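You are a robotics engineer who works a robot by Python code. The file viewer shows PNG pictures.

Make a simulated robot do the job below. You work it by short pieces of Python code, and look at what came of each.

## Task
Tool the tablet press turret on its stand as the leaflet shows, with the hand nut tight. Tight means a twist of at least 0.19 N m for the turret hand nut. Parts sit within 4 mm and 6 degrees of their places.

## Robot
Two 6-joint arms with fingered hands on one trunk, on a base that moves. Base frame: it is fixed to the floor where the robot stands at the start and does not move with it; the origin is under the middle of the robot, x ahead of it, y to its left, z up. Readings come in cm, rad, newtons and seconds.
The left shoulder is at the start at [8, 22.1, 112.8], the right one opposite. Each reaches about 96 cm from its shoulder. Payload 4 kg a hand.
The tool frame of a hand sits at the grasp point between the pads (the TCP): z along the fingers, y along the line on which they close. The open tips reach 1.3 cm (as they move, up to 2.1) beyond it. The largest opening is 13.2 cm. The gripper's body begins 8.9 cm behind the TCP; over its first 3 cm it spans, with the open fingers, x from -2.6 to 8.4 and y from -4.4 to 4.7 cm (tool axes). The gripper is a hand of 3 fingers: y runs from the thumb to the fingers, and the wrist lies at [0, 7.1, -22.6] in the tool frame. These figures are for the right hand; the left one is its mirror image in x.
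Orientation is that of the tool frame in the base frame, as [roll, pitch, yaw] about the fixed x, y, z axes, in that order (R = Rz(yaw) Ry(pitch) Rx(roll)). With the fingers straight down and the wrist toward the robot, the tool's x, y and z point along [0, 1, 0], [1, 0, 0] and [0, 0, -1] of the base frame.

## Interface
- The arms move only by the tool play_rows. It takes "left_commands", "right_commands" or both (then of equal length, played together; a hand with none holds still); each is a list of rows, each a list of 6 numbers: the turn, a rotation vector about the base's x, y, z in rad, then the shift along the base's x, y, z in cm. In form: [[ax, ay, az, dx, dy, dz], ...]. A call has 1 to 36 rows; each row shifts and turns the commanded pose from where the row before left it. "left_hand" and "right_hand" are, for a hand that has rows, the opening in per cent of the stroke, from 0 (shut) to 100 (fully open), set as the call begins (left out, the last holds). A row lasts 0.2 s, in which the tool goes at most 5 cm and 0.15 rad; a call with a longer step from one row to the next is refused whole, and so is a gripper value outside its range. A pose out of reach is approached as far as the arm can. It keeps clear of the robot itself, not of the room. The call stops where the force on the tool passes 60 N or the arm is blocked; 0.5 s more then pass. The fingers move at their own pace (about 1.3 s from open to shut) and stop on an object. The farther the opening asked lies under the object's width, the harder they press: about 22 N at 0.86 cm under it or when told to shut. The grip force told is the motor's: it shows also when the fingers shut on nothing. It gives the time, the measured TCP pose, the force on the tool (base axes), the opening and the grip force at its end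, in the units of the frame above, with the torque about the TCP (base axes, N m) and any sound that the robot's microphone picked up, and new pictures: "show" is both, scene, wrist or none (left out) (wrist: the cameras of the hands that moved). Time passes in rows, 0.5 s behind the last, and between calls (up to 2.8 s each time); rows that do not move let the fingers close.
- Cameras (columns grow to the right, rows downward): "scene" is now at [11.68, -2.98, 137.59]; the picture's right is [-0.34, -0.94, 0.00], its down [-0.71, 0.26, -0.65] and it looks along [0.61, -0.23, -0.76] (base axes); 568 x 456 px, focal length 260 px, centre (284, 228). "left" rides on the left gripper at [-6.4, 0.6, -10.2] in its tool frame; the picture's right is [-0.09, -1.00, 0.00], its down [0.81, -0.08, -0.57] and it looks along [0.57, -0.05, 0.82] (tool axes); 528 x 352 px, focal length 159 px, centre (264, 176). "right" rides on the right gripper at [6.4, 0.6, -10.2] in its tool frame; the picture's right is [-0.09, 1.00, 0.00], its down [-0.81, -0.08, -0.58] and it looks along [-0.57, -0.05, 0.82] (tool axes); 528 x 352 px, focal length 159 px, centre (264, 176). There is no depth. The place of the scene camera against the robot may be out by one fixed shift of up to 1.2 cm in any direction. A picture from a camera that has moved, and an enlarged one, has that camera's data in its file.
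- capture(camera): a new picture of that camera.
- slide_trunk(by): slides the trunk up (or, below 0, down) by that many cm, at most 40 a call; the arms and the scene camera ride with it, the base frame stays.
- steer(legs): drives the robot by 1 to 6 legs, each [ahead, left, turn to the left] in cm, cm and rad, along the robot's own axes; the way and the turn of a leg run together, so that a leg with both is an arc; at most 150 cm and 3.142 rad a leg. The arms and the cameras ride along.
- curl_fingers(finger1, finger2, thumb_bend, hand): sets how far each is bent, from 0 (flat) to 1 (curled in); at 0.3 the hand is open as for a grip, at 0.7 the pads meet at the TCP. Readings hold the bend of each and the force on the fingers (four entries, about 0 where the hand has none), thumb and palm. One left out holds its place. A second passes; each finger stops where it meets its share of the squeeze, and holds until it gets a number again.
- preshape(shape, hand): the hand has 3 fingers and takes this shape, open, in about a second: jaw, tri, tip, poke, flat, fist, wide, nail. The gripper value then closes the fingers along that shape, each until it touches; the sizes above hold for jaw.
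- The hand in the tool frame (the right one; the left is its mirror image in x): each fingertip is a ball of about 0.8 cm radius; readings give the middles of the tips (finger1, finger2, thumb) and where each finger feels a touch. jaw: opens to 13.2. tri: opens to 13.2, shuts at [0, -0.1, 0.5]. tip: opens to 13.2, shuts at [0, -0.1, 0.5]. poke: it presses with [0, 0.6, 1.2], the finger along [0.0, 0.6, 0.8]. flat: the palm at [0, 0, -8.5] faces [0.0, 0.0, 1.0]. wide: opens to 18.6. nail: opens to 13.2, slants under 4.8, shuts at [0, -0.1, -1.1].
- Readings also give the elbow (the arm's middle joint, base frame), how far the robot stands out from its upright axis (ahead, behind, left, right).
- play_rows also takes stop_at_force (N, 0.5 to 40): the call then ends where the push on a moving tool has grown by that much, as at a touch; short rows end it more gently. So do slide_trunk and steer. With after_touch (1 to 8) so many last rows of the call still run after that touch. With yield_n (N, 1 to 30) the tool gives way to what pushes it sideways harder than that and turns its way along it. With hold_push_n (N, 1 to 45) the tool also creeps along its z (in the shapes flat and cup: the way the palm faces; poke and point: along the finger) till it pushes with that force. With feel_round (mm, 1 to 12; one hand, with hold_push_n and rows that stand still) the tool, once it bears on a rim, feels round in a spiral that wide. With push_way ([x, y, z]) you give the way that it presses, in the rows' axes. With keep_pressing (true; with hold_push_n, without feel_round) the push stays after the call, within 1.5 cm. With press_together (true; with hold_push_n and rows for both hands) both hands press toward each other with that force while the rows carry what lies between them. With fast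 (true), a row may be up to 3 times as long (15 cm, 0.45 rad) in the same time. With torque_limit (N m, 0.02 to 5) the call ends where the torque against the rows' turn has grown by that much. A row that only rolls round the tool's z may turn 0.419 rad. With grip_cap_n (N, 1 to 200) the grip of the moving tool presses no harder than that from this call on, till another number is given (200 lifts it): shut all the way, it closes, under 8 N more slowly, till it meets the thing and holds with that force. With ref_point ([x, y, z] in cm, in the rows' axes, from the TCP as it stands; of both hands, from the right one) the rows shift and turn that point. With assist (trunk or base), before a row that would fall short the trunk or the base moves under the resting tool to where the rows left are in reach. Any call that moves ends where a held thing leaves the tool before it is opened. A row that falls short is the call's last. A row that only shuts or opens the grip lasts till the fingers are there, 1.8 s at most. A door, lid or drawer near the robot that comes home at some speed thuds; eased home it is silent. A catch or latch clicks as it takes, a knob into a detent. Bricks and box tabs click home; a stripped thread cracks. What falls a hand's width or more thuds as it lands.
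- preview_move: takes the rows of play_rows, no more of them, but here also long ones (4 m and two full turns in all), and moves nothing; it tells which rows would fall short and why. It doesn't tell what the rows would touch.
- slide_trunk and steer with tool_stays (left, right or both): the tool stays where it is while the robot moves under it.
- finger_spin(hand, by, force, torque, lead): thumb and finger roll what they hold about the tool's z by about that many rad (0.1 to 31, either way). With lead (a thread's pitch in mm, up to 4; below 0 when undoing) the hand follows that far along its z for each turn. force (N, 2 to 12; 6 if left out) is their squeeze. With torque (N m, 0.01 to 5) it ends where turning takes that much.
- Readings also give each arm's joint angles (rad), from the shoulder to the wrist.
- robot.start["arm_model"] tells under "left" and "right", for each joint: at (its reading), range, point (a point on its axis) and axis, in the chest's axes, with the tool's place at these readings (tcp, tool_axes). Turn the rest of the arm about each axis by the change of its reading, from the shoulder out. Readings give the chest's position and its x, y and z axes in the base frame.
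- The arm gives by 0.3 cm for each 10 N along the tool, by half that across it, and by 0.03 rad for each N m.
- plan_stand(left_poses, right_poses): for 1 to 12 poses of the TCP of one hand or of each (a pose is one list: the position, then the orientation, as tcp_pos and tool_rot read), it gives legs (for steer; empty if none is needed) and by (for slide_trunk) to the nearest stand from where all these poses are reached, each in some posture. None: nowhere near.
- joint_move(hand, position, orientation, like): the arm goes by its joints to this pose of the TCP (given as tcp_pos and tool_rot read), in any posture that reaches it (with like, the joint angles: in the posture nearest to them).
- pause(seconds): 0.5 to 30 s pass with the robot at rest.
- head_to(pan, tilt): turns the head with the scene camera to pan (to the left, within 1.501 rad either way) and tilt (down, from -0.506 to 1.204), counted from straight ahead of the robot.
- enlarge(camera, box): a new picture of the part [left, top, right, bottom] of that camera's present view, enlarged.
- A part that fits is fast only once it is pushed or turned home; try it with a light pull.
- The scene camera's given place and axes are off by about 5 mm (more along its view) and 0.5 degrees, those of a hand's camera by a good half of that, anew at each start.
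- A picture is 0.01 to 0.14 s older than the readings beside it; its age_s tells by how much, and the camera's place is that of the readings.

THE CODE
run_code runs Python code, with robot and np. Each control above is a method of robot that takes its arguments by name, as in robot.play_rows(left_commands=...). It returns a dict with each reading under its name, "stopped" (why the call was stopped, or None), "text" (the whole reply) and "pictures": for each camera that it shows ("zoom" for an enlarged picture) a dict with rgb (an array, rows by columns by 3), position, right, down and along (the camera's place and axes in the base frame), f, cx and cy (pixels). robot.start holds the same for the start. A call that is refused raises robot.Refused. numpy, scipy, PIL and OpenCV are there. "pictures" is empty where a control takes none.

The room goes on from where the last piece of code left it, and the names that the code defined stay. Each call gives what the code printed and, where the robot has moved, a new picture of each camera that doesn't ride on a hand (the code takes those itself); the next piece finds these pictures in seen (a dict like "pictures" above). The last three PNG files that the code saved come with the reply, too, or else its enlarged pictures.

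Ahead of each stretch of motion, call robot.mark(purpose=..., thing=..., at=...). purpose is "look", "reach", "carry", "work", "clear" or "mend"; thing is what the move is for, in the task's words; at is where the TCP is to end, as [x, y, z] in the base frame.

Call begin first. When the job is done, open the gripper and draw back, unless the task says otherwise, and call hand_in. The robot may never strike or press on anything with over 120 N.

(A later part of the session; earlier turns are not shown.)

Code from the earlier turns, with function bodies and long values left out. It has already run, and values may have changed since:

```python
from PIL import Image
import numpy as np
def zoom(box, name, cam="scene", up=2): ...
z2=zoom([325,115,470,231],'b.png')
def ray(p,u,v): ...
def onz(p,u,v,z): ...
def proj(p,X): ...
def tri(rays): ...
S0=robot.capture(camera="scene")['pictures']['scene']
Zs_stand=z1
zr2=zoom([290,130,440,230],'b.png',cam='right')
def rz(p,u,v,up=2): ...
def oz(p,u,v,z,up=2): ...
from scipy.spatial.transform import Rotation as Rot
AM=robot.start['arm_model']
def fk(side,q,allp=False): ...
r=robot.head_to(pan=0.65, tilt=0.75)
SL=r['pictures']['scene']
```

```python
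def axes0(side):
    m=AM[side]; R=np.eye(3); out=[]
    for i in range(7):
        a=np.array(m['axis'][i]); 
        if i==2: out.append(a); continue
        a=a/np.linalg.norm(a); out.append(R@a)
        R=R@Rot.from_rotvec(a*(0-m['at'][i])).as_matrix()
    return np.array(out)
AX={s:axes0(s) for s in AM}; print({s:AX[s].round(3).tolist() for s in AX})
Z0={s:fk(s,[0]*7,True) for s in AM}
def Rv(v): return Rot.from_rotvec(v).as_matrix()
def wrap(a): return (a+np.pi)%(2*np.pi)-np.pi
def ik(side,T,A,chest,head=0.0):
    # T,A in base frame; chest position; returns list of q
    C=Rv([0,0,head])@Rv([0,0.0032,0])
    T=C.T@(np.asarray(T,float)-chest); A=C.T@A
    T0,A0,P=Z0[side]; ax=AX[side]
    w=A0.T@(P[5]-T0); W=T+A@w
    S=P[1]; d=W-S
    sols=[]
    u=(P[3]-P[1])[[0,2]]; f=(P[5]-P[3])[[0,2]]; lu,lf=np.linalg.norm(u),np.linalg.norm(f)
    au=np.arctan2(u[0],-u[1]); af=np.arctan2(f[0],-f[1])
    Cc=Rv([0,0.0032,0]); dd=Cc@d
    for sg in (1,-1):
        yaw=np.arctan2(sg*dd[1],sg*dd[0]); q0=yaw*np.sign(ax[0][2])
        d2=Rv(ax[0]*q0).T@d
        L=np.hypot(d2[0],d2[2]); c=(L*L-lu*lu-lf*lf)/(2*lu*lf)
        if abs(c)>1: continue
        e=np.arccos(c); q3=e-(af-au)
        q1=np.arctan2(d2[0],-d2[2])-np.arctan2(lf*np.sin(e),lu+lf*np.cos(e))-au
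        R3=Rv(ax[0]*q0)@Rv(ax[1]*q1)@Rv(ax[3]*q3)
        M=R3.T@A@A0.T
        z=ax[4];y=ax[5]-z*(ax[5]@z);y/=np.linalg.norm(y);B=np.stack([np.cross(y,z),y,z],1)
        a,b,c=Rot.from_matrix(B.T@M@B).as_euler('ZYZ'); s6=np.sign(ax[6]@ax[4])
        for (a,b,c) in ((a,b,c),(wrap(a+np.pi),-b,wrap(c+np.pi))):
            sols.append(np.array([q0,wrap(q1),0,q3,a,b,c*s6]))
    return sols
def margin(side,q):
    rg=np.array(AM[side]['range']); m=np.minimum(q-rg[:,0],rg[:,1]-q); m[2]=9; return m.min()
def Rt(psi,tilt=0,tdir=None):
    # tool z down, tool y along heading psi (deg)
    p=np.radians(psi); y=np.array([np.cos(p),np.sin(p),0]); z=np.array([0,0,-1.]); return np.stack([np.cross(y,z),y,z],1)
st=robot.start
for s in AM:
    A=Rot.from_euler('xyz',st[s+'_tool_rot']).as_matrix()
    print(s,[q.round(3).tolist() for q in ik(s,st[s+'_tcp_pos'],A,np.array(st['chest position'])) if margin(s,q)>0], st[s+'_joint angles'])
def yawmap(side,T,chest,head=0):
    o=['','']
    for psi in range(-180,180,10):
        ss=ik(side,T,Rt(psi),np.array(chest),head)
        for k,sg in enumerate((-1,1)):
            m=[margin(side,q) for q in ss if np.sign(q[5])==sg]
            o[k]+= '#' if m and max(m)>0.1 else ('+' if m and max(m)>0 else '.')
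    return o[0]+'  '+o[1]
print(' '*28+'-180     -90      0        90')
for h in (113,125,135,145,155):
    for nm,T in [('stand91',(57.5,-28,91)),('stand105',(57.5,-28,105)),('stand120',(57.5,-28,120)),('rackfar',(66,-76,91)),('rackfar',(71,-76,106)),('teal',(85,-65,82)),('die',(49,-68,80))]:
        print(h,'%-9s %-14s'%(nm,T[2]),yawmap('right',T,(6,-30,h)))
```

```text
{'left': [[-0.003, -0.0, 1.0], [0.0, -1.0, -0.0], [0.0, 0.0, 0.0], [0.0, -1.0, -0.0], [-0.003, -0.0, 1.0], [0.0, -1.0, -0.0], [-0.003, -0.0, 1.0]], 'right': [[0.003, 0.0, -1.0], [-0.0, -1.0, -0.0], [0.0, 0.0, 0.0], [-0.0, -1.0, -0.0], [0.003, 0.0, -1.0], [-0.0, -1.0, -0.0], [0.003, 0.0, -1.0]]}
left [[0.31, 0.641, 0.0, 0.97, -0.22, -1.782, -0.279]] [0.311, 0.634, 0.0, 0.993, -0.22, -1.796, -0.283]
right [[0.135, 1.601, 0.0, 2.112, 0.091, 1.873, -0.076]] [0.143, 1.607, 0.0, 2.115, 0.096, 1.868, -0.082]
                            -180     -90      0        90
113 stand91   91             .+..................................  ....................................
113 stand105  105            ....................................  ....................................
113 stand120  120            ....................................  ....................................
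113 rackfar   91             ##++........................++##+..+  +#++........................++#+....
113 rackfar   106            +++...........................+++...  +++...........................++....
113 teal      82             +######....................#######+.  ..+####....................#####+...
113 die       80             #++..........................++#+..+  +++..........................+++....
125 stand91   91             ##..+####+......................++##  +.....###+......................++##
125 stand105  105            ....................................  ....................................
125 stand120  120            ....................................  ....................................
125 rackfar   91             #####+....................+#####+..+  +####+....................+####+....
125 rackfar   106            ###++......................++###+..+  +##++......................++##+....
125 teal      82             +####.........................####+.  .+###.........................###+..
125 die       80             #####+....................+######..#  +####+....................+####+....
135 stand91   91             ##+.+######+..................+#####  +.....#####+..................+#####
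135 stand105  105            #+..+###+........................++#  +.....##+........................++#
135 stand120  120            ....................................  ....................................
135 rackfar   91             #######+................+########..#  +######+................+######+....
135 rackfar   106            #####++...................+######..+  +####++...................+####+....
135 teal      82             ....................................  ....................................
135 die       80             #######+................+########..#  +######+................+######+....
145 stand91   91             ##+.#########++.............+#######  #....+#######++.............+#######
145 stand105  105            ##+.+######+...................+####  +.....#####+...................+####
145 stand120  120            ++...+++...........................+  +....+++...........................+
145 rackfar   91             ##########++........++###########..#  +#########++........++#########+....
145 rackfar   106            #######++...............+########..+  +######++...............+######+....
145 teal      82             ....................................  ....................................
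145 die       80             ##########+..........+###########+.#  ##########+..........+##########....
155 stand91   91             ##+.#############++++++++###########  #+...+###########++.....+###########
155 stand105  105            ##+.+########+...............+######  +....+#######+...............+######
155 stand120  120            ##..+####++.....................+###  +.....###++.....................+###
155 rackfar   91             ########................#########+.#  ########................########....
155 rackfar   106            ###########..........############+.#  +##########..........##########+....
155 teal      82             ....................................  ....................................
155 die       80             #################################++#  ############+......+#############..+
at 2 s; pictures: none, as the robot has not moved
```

```python
print('wheel near',oz(SL,511,712,4),'wheel far',oz(SL,598,592,4))
for z in (85,90,95,100): print(z,'handle',oz(SL,470,440,z),oz(SL,620,332,z))
for z in (70,75,80): print(z,'shelf corner',oz(SL,450,520,z),oz(SL,622,378,z))
print('table',oz(SL,568,643,77.5),oz(SL,738,393,77.5))
ZL_dt=zoom([322,260,417,336],'a.png')
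ZL_n=zoom([400,300,495,376],'b.png')
ZL_d=zoom([385,240,480,316],'c.png')
print(SL['position'])
```

```text
wheel near [42.58 48.04  4.  ] wheel far [83.55 50.36  4.  ]
85 handle [50.   54.85 85.  ] [91.68 54.3  85.  ]
90 handle [46.35 50.27 90.  ] [84.14 49.77 90.  ]
95 handle [42.71 45.69 95.  ] [76.61 45.24 95.  ]
100 handle [ 39.06  41.11 100.  ] [ 69.07  40.71 100.  ]
70 shelf corner [44.21 56.58 70.  ] [97.25 56.21 70.  ]
75 shelf corner [41.78 52.88 75.  ] [90.95 52.53 75.  ]
80 shelf corner [39.36 49.17 80.  ] [84.66 48.85 80.  ]
table [35.71 24.82 77.5 ] [97.26 29.72 77.5 ]
[ 10.94   5.76 138.58]
at 2 s; pictures: a.png, b.png, c.png
```

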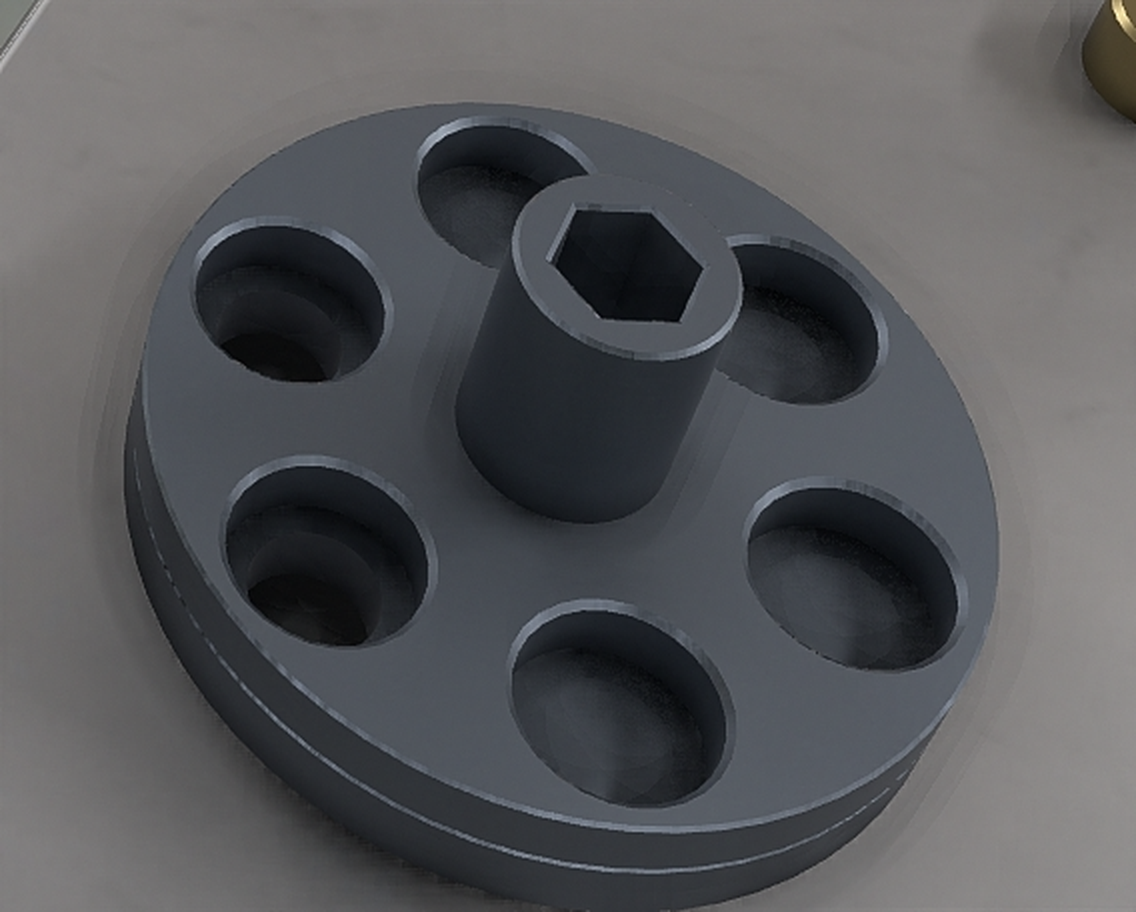

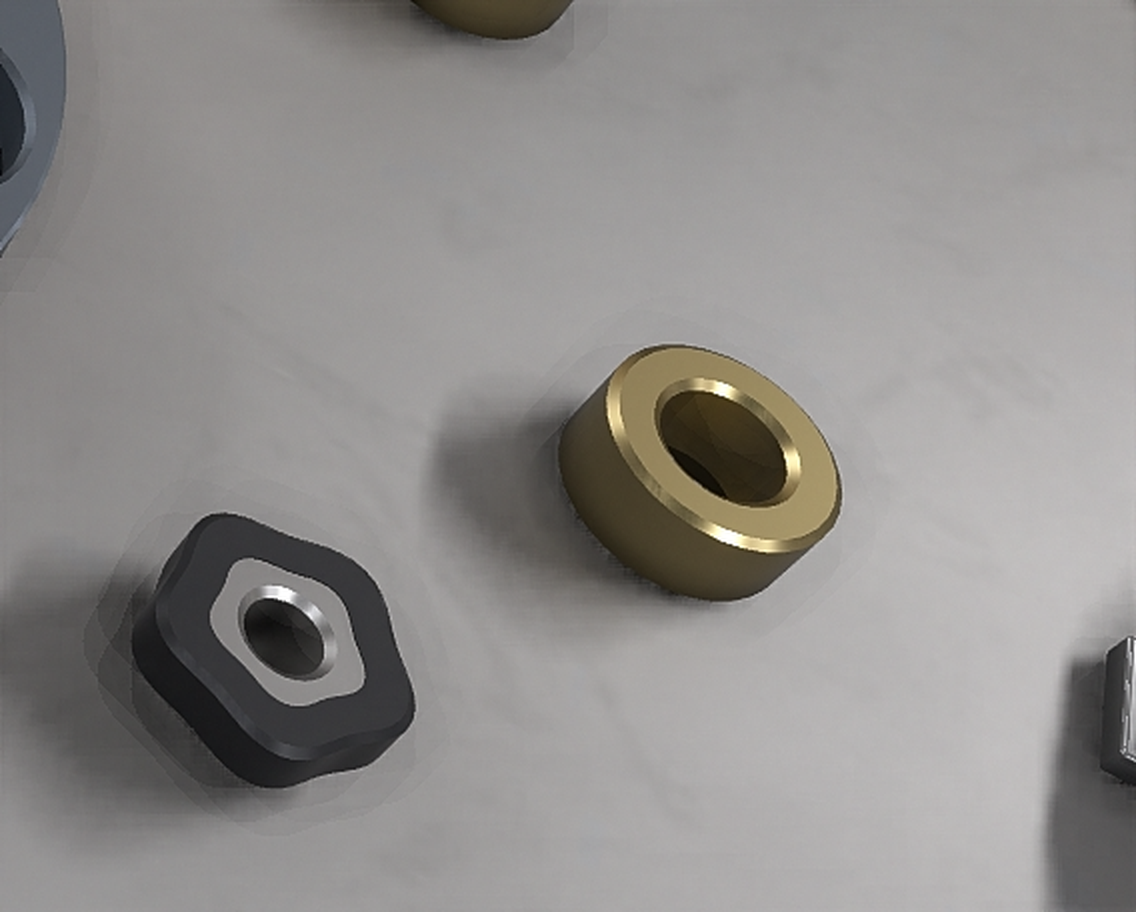

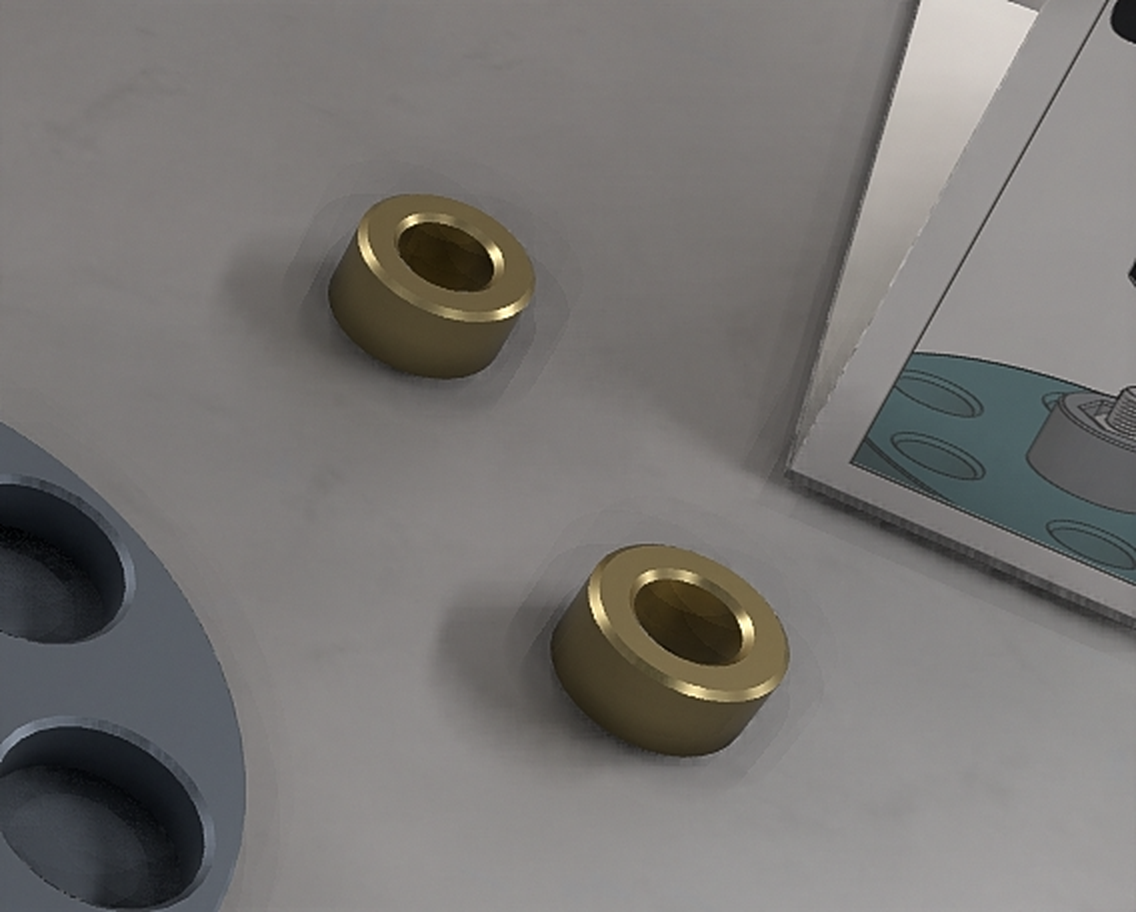

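```python
from scipy.spatial.transform import Slerp
from scipy.interpolate import CubicSpline, PchipInterpolator
ST={'r':r}
LOG=[]
def upd(r):
    ST['r']=r; LOG.append({k:v for k,v in r.items() if k not in('pictures','text')}); return r
def pose(side,r=None):
    r=r or ST['r']; return np.array(r[side+'_tcp_pos'],float), Rot.from_euler('xyz',r[side+'_tool_rot']).as_matrix()
def chest():
    r=ST['r']; a=np.array(r['chest axes']); return np.array(r['chest position'],float), np.arctan2(a[0,1],a[0,0])
def fkw(side,q):
    c,h=chest(); C=Rv([0,0,h])@Rv([0,0.0032,0]); T,A,P=fk(side,q,True); return C@T+c, C@A, P@C.T+c
def psi_of(A): return np.degrees(np.arctan2(A[1,1],A[0,1]))%360
def brief(r=None,sides=('left','right')):
    r=r or ST['r']
    print('t',r['clock'],'stopped',r['stopped'],'chest',r['chest position'])
    for s in sides:
        T,A=pose(s,r)
        print(' ',s,T,'psi %.1f'%psi_of(A),'z',A[:,2].round(3),'F',r[s+'_wrist_force'],'M',r[s+'_wrist_torque'],'open',r[s+'_opening'],'grip',r[s+'_grip_force'],'q',r[s+'_joint angles'])
    for k in r:
        if 'sound' in k or 'heard' in k: print(k,r[k])
def to_rows(poses):
    rows=[]
    for (T0,A0),(T1,A1) in zip(poses[:-1],poses[1:]):
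        rows.append(list(Rot.from_matrix(A1@A0.T).as_rotvec())+list(T1-T0))
    return np.array(rows)
def resample(dense,vmax=4.5,wmax=0.135,n=None,ease=True):
    d=to_rows(dense); cost=np.maximum(np.linalg.norm(d[:,3:],axis=1)/vmax,np.linalg.norm(d[:,:3],axis=1)/wmax)+1e-9
    s=np.r_[0,np.cumsum(cost)]; tot=s[-1]
    if n is None: n=int(np.ceil(tot))+(2 if ease else 0)
    w=np.ones(n)
    if ease and n>=tot+1.9 and n>=4: w[0]=w[-1]=0.3; w[1]=w[-2]=0.7
    u=np.r_[0,np.cumsum(w)]/w.sum()*tot
    Ts=np.array([p[0] for p in dense]); sl=Slerp(s,Rot.from_matrix(np.array([p[1] for p in dense])))
    u=np.clip(u,0,s[-1])
    return [(np.array([np.interp(x,s,Ts[:,k]) for k in range(3)]),sl(x).as_matrix()) for x in u]
def jpath(side,q1,N=100):
    q0=np.array(ST['r'][side+'_joint angles']); T0,A0=pose(side); Tm,Am,_=fkw(side,q0); out=[]
    dR=Rot.from_matrix(A0@Am.T).as_rotvec()
    for t in np.linspace(0,1,N):
        T,A,_=fkw(side,q0+(np.array(q1)-q0)*t); out.append((T+(T0-Tm)*(1-t),Rv(dR*(1-t))@A))
    return out
def ikb(side,T,A,ch=None,h=None):
    c,hh=chest()
    ss=[q for q in ik(side,T,A,c if ch is None else np.array(ch,float),hh if h is None else h) if q[5]<0 and abs(q[0])<1.9]
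    return ss[0] if ss else None
robot.mark(purpose="clear", thing="left hand out of the gap beside the table", at=[66.0,40.0,98.0])
rows=[[0,0,0,-0.5,-0.8,0.6],[0,0,0,-0.9,-1.4,1.6],[0,0,0,-0.9,-1.3,2.2],[0,0,0,-0.5,-0.7,1.8]]
print(robot.preview_move(left_commands=rows)['text'])
r=upd(robot.play_rows(left_commands=rows)); brief()
if not r['stopped']:
    r=upd(robot.slide_trunk(by=32)); brief()
```

```text
left hand would fall short: row 4 (row 4: joint 5 at its end (1 is at the shoulder); short by 1.4 cm and 0.0 rad; the last pose is in reach with the trunk moved by 5.0 cm; with assist the robot looks for a place from which the rows are in reach)
left fingertips at the last pose, as now bent (base frame): [[72.8, 38.7, 68.7], [72.8, 41.0, 69.1], [59.5, 40.4, 62.3]]
t 3.2 stopped None chest [0.41, 0.0, 112.81]
  left [66.41 40.64 64.63] psi 357.5 z [ 0.451  0.164 -0.877] F [-0.5, -0.7, -1.6] M [-0.02, -0.02, 0.02] open 13.17 grip 0.1 q [0.262, 0.534, 0.0, 1.307, -0.229, -2.016, -0.283]
  right [ 22.81 -25.1  125.98] psi 360.0 z [-0.003  0.    -1.   ] F [0.4, 0.1, -0.5] M [0.0, -0.01, -0.04] open 13.2 grip 0.1 q [0.145, 1.607, 0.0, 2.115, 0.096, 1.868, -0.082]
t 7.8 stopped None chest [0.49, 0.13, 144.66]
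  left [66.52 40.67 96.5 ] psi 357.5 z [ 0.451  0.164 -0.877] F [0.7, -0.4, 0.8] M [0.02, -0.01, 0.01] open 13.17 grip 0.0 q [0.262, 0.532, 0.0, 1.311, -0.229, -2.019, -0.284]
  right [ 22.94 -25.19 157.9 ] psi 360.0 z [-0.003  0.    -1.   ] F [0.0, 0.7, -0.3] M [0.02, 0.01, 0.0] open 13.2 grip 0.1 q [0.145, 1.609, 0.0, 2.115, 0.098, 1.866, -0.082]
at 8 s; pictures: scene
```

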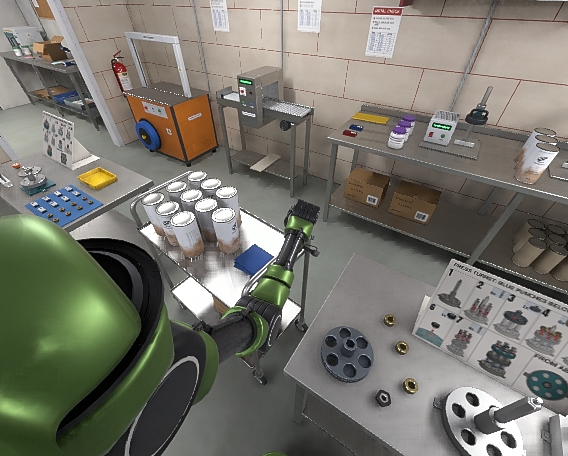

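```python
SL2=seen['scene']
ZL2_dt=zoom([300,315,395,391],'a.png')
ZL2_n=zoom([350,340,445,416],'b.png')
ZL2_s=zoom([435,370,545,456],'c.png')
qL=ikb('left',[46,36,112],Rt(232)); print(qL, margin('left',qL))
pl=jpath('left',qL)
for T,A in pl[::11]: 
    tips=np.array([T+A@np.array(v) for v in ([0,7.5,.5],[0,-7.5,.5],[-7,0,-10])]); print(T.round(1),tips.round(1).tolist())
PL=resample(pl); print(len(PL))
print(robot.preview_move(left_commands=to_rows(PL).tolist())['text'])
ch=(6.5,-30,144.7)
for T,psi in [((52,-72,112),200),((55,-70,108),200),((50,-75,115),215)]:
    q=ikb('right',T,Rt(psi),ch,0); print(q, margin('right',q))
    pr=jpath('right',q)
    a,b=pr[0][0],pr[-1][0]; dv=[np.linalg.norm(np.cross(p[0]-a,(b-a)/np.linalg.norm(b-a))) for p in pr]; print(max(dv))
```

```text
[ 0.24148739  0.21375601  0.          2.31193769 -0.43464209 -1.91071062
 -2.7530075 ] 0.09641937963506808
[66.5 40.7 96.5] [[73.4, 40.5, 99.4], [60.1, 41.0, 92.7], [62.3, 32.1, 104.1]]
[66.6 38.7 98.4] [[73.1, 36.8, 101.6], [60.5, 40.7, 94.4], [60.0, 31.7, 106.0]]
[ 65.8  36.9 100.4] [[71.5, 33.2, 103.7], [60.6, 40.4, 96.3], [57.5, 31.7, 107.7]]
[ 64.2  35.3 102.3] [[68.8, 30.2, 105.4], [60.1, 40.1, 98.3], [54.8, 32.1, 109.4]]
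[ 62.  34. 104.] [[65.1, 27.8, 106.9], [59.3, 40.0, 100.3], [52.0, 33.0, 111.0]]
[ 59.2  33.3 105.6] [[60.7, 26.3, 108.0], [58.1, 40.0, 102.4], [49.4, 34.3, 112.8]]
[ 56.1  33.2 107.1] [[56.0, 25.9, 108.8], [56.5, 40.2, 104.5], [46.9, 35.8, 114.7]]
[ 52.8  33.6 108.6] [[51.0, 26.4, 109.6], [54.8, 40.6, 106.8], [44.6, 37.4, 116.8]]
[ 49.4  34.6 110.2] [[46.1, 27.8, 110.4], [52.8, 41.2, 109.1], [42.5, 38.9, 119.3]]
[ 46.  36. 112.] [[41.4, 30.1, 111.5], [50.6, 41.9, 111.5], [40.5, 40.3, 122.0]]
21
every row is in reach
left fingertips at the last pose, as now bent (base frame): [[40.5, 30.9, 111.8], [42.3, 29.4, 111.8], [50.6, 41.9, 111.8]]
[ 0.62026386  0.29115325  0.          2.19081953  0.61038357 -1.96320841
  2.56254825] 0.04392158633707077
42.37608546513645
[ 0.53541614  0.24496484  0.          2.1048285   0.53858847 -1.82170564
  2.53675396] 0.1854243636220123
43.003486306418644
[ 0.73051688  0.39340869  0.          2.14665158  0.84570085 -2.1518067
  2.42124072] -0.1446766968799671
43.7932929257783
at 8 s; pictures: scene, a.png, b.png, c.png
```

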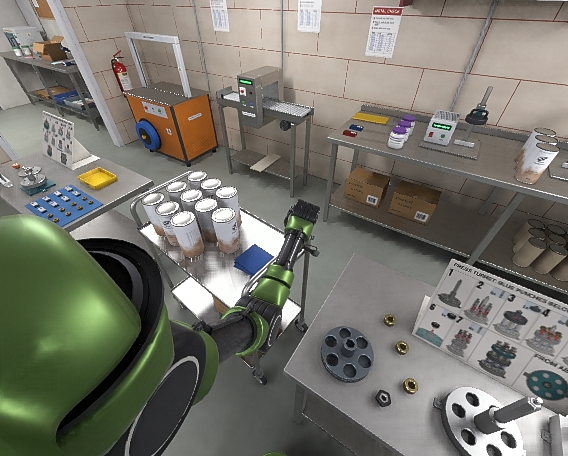

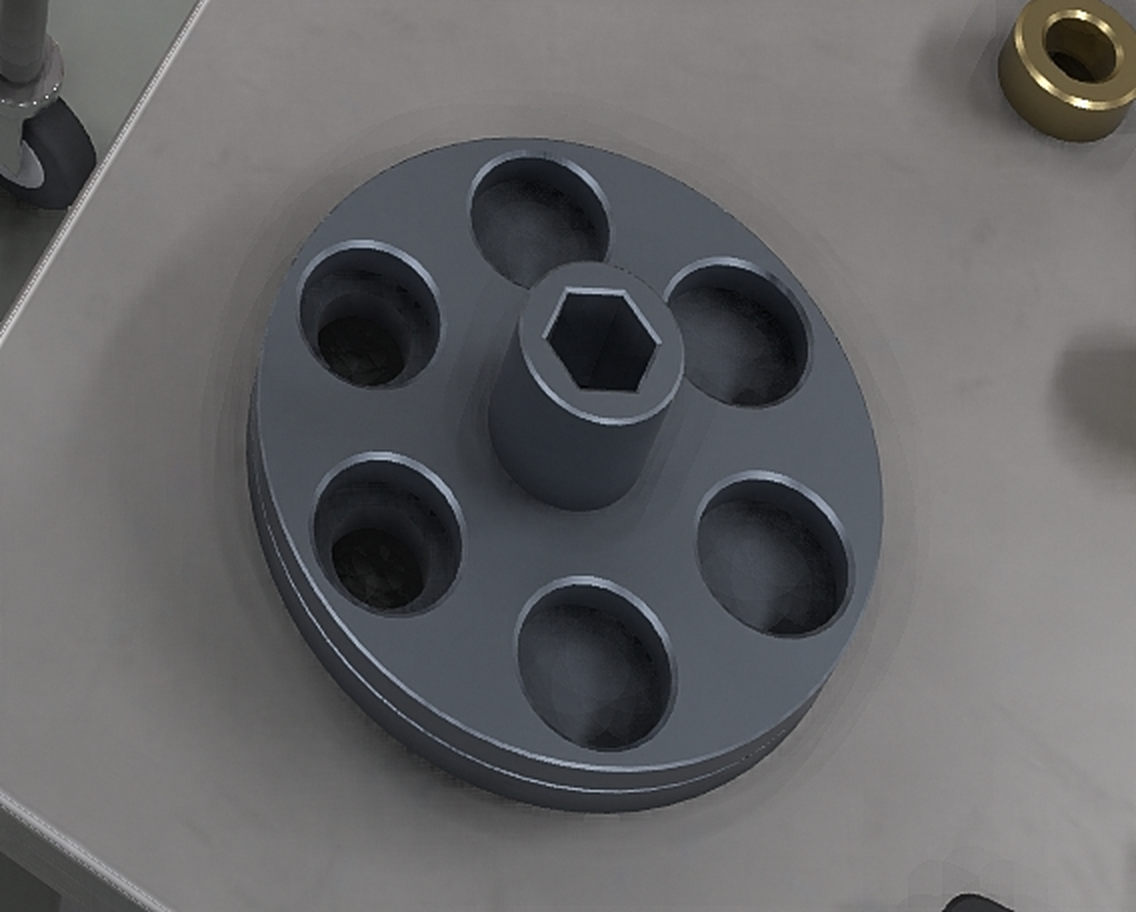

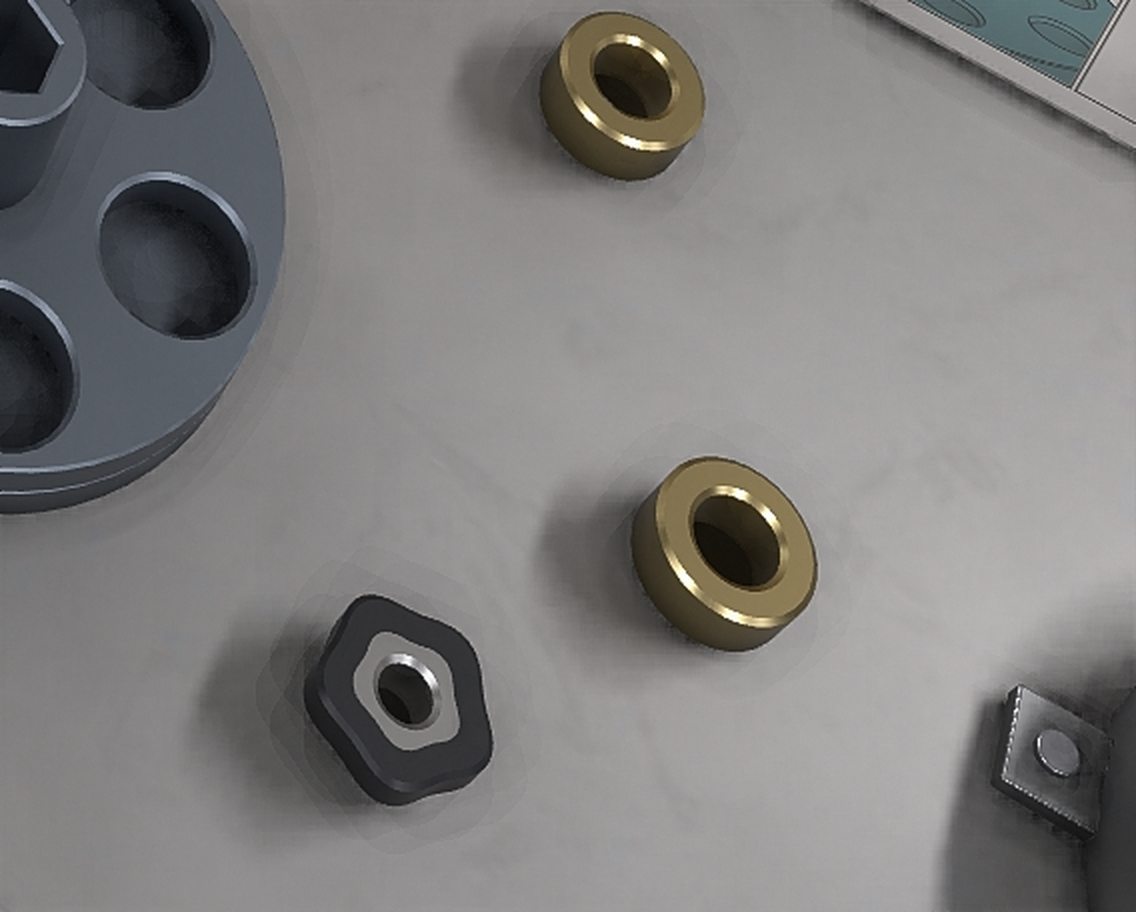

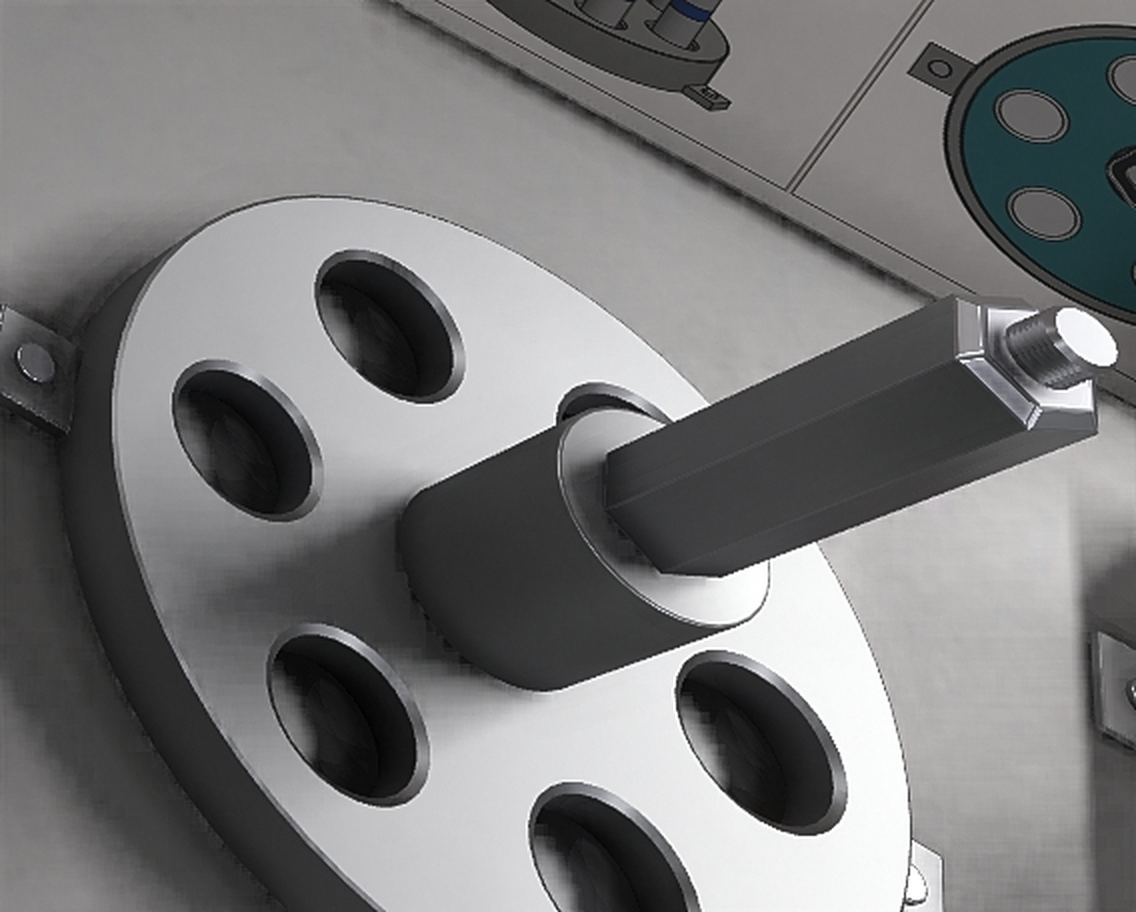

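```python
robot.mark(purpose="reach", thing="ready pose over the table for the left hand", at=[46,36,112])
r=upd(robot.play_rows(left_commands=to_rows(PL).tolist(), left_hand=40)); brief(sides=['left'])
if not r['stopped']:
    robot.mark(purpose="reach", thing="tablet press turret stand", at=[49,6,112])
    r=upd(robot.steer(legs=[[3,-30,0]])); brief(); print(r['robot x, y, heading'], r['stands out'])
    r=upd(robot.head_to(pan=-0.15,tilt=0.98))
```

```text
t 12.3 stopped None chest [0.42, 0.0, 144.8]
  left [ 46.08  35.92 112.01] psi 232.0 z [-0.002 -0.002 -1.   ] F [0.3, -0.6, 0.2] M [0.0, -0.02, 0.03] open 5.26 grip 0.0 q [0.243, 0.218, 0.0, 2.314, -0.435, -1.916, -2.758]
t 14.9 stopped None chest [3.42, -29.57, 144.65]
  left [ 48.99   6.82 112.17] psi 232.3 z [-0.003 -0.    -1.   ] F [-0.4, 0.0, 0.3] M [0.03, -0.02, 0.0] open 5.26 grip 0.1 q [0.243, 0.218, 0.0, 2.314, -0.435, -1.916, -2.758]
  right [ 26.15 -54.53 157.94] psi 0.4 z [-0.004 -0.    -1.   ] F [0.1, 0.6, -0.3] M [0.0, -0.04, -0.01] open 13.2 grip 0.1 q [0.145, 1.609, 0.0, 2.114, 0.098, 1.868, -0.082]
[3.16, -29.44, 0.006] [53.0, 29.0, 42.1, 33.3]
at 16 s; pictures: scene
```

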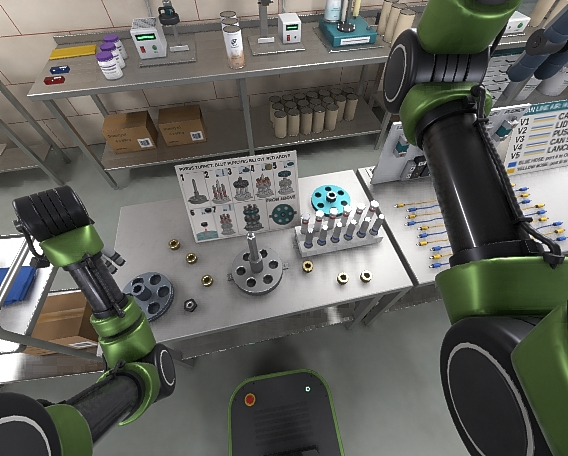

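```python
S1=seen['scene']; print({k:v for k,v in S1.items() if k!='rgb'})
Z1_leaf=zoom([178,145,303,245],'a.png')
Z1_rack=zoom([292,188,387,264],'b.png')
Z1_teal=zoom([285,165,380,241],'c.png')
```

```text
{'position': array([ 14.33, -30.46, 168.54]), 'right': array([-1.427e-01, -9.898e-01,  5.000e-04]), 'down': array([-0.8229,  0.1183, -0.5557]), 'along': array([ 0.55  , -0.0797, -0.8314]), 'f': 260.5, 'cx': 284.0, 'cy': 228.0, 'age_s': 0.033}
at 16 s; pictures: a.png, b.png, c.png
```

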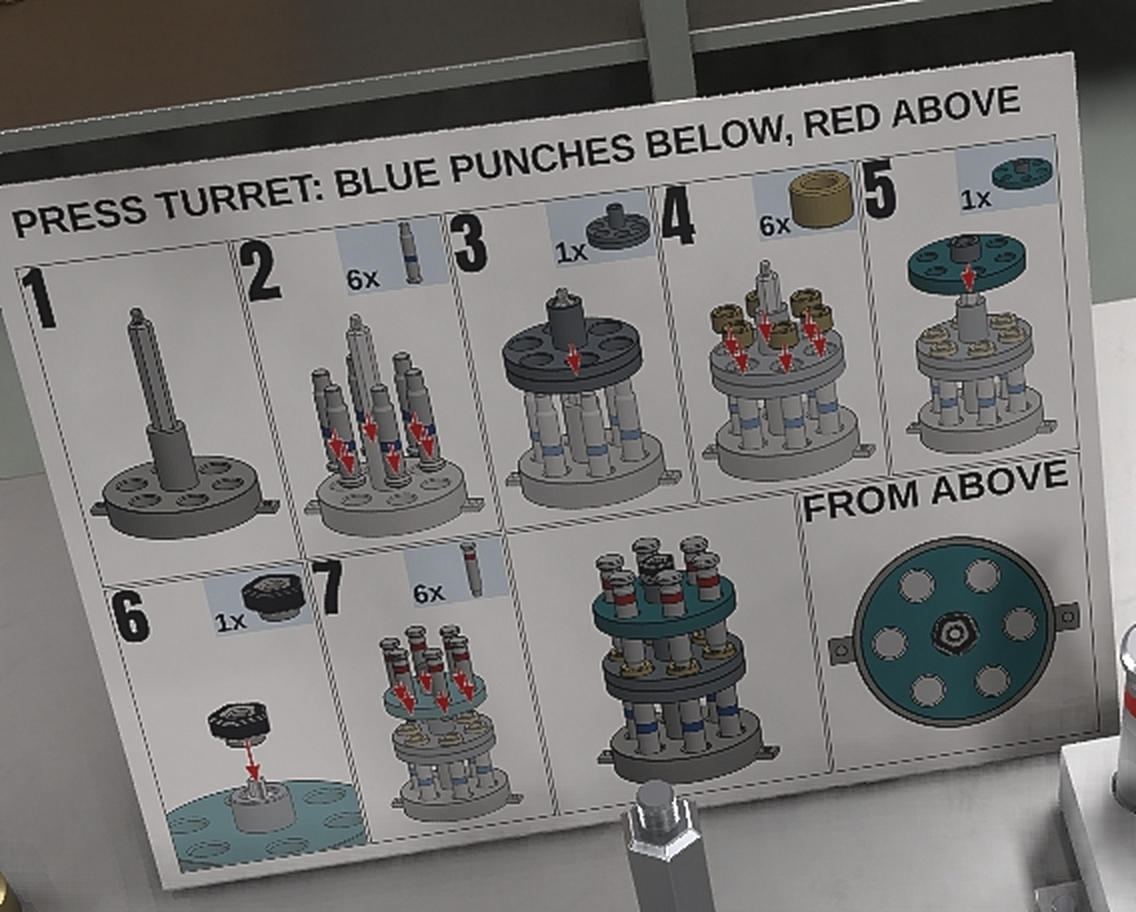

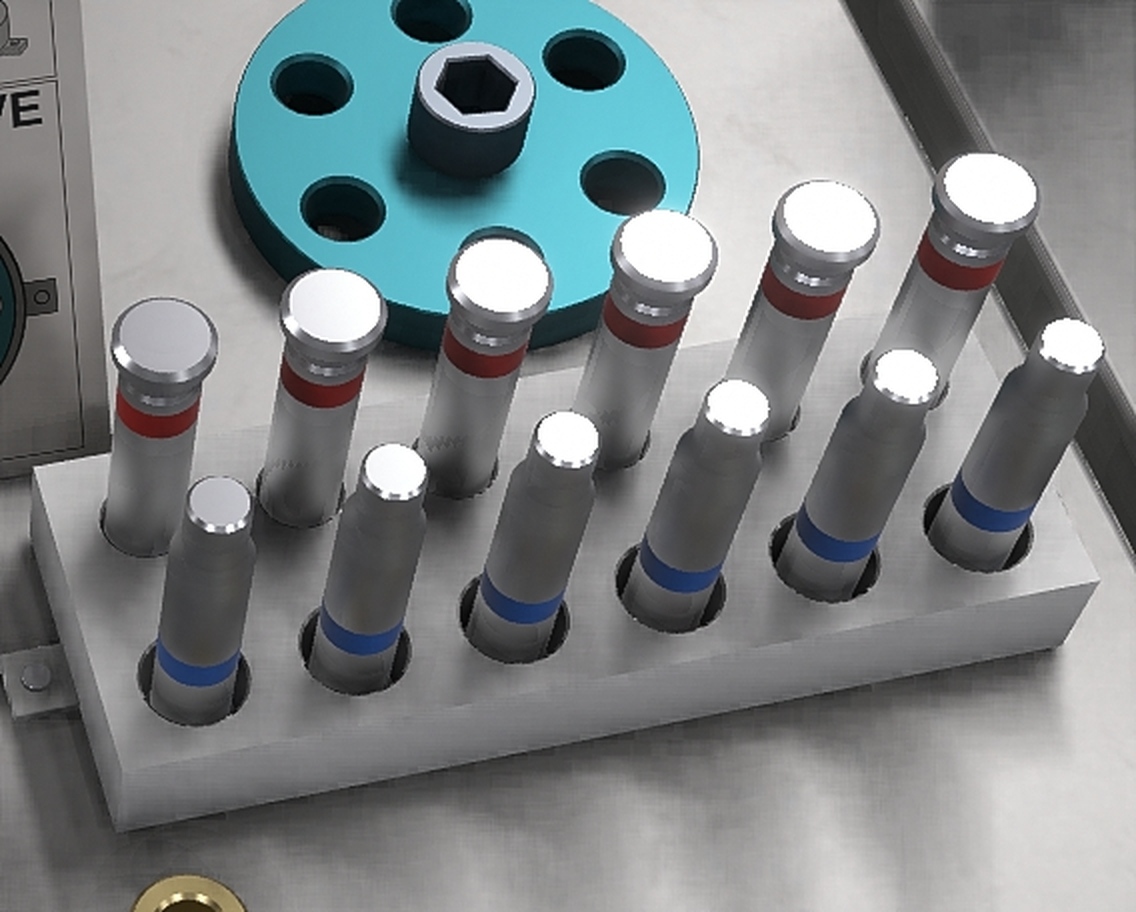

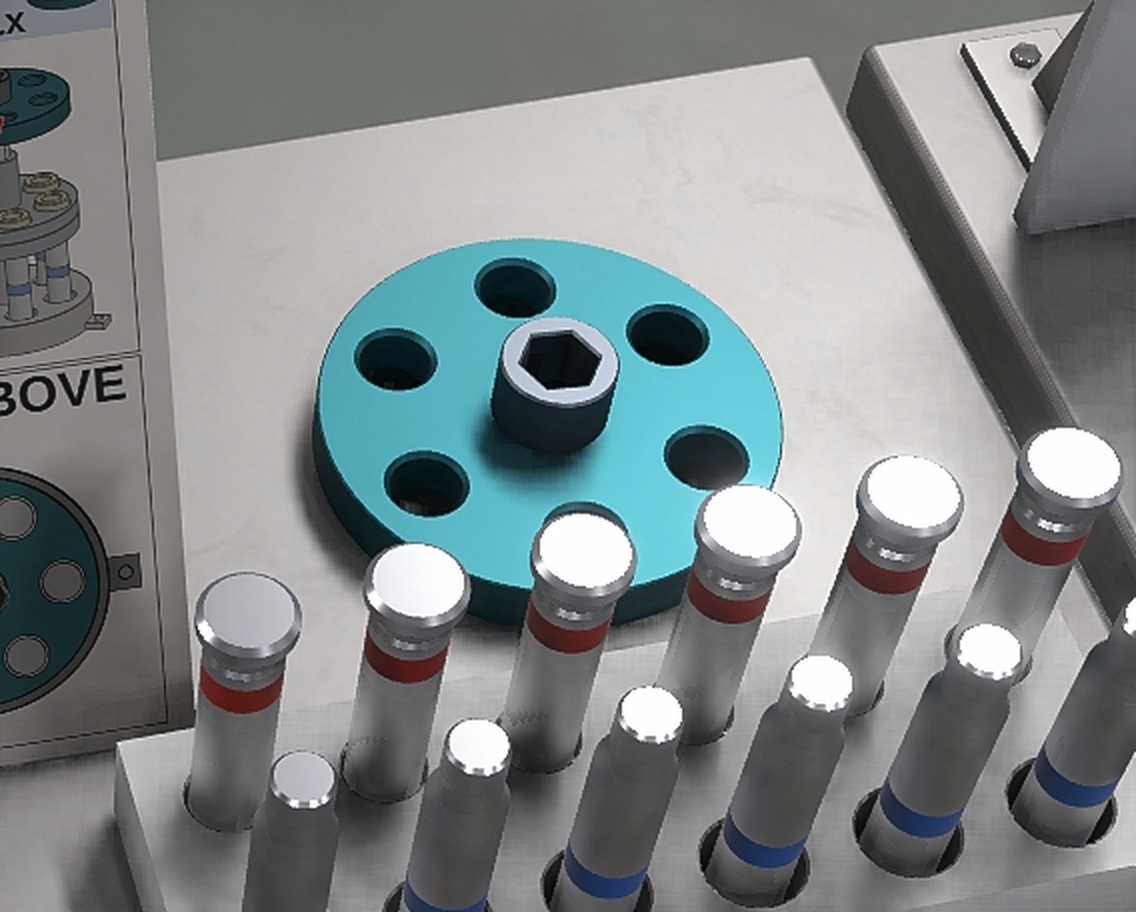

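```python
Z1_st=zoom([210,226,305,302],'a.png')
Z1_dr=zoom([290,235,385,311],'b.png')
Z1_l5=zoom([240,155,310,211],'c.png')
Z1_dl=robot.enlarge(camera='scene',box=[140,236,235,312])['pictures']['zoom']
Z1_dt=robot.enlarge(camera='scene',box=[110,255,205,331])['pictures']['zoom']
```

```text
at 16 s; pictures: a.png, b.png, c.png
```

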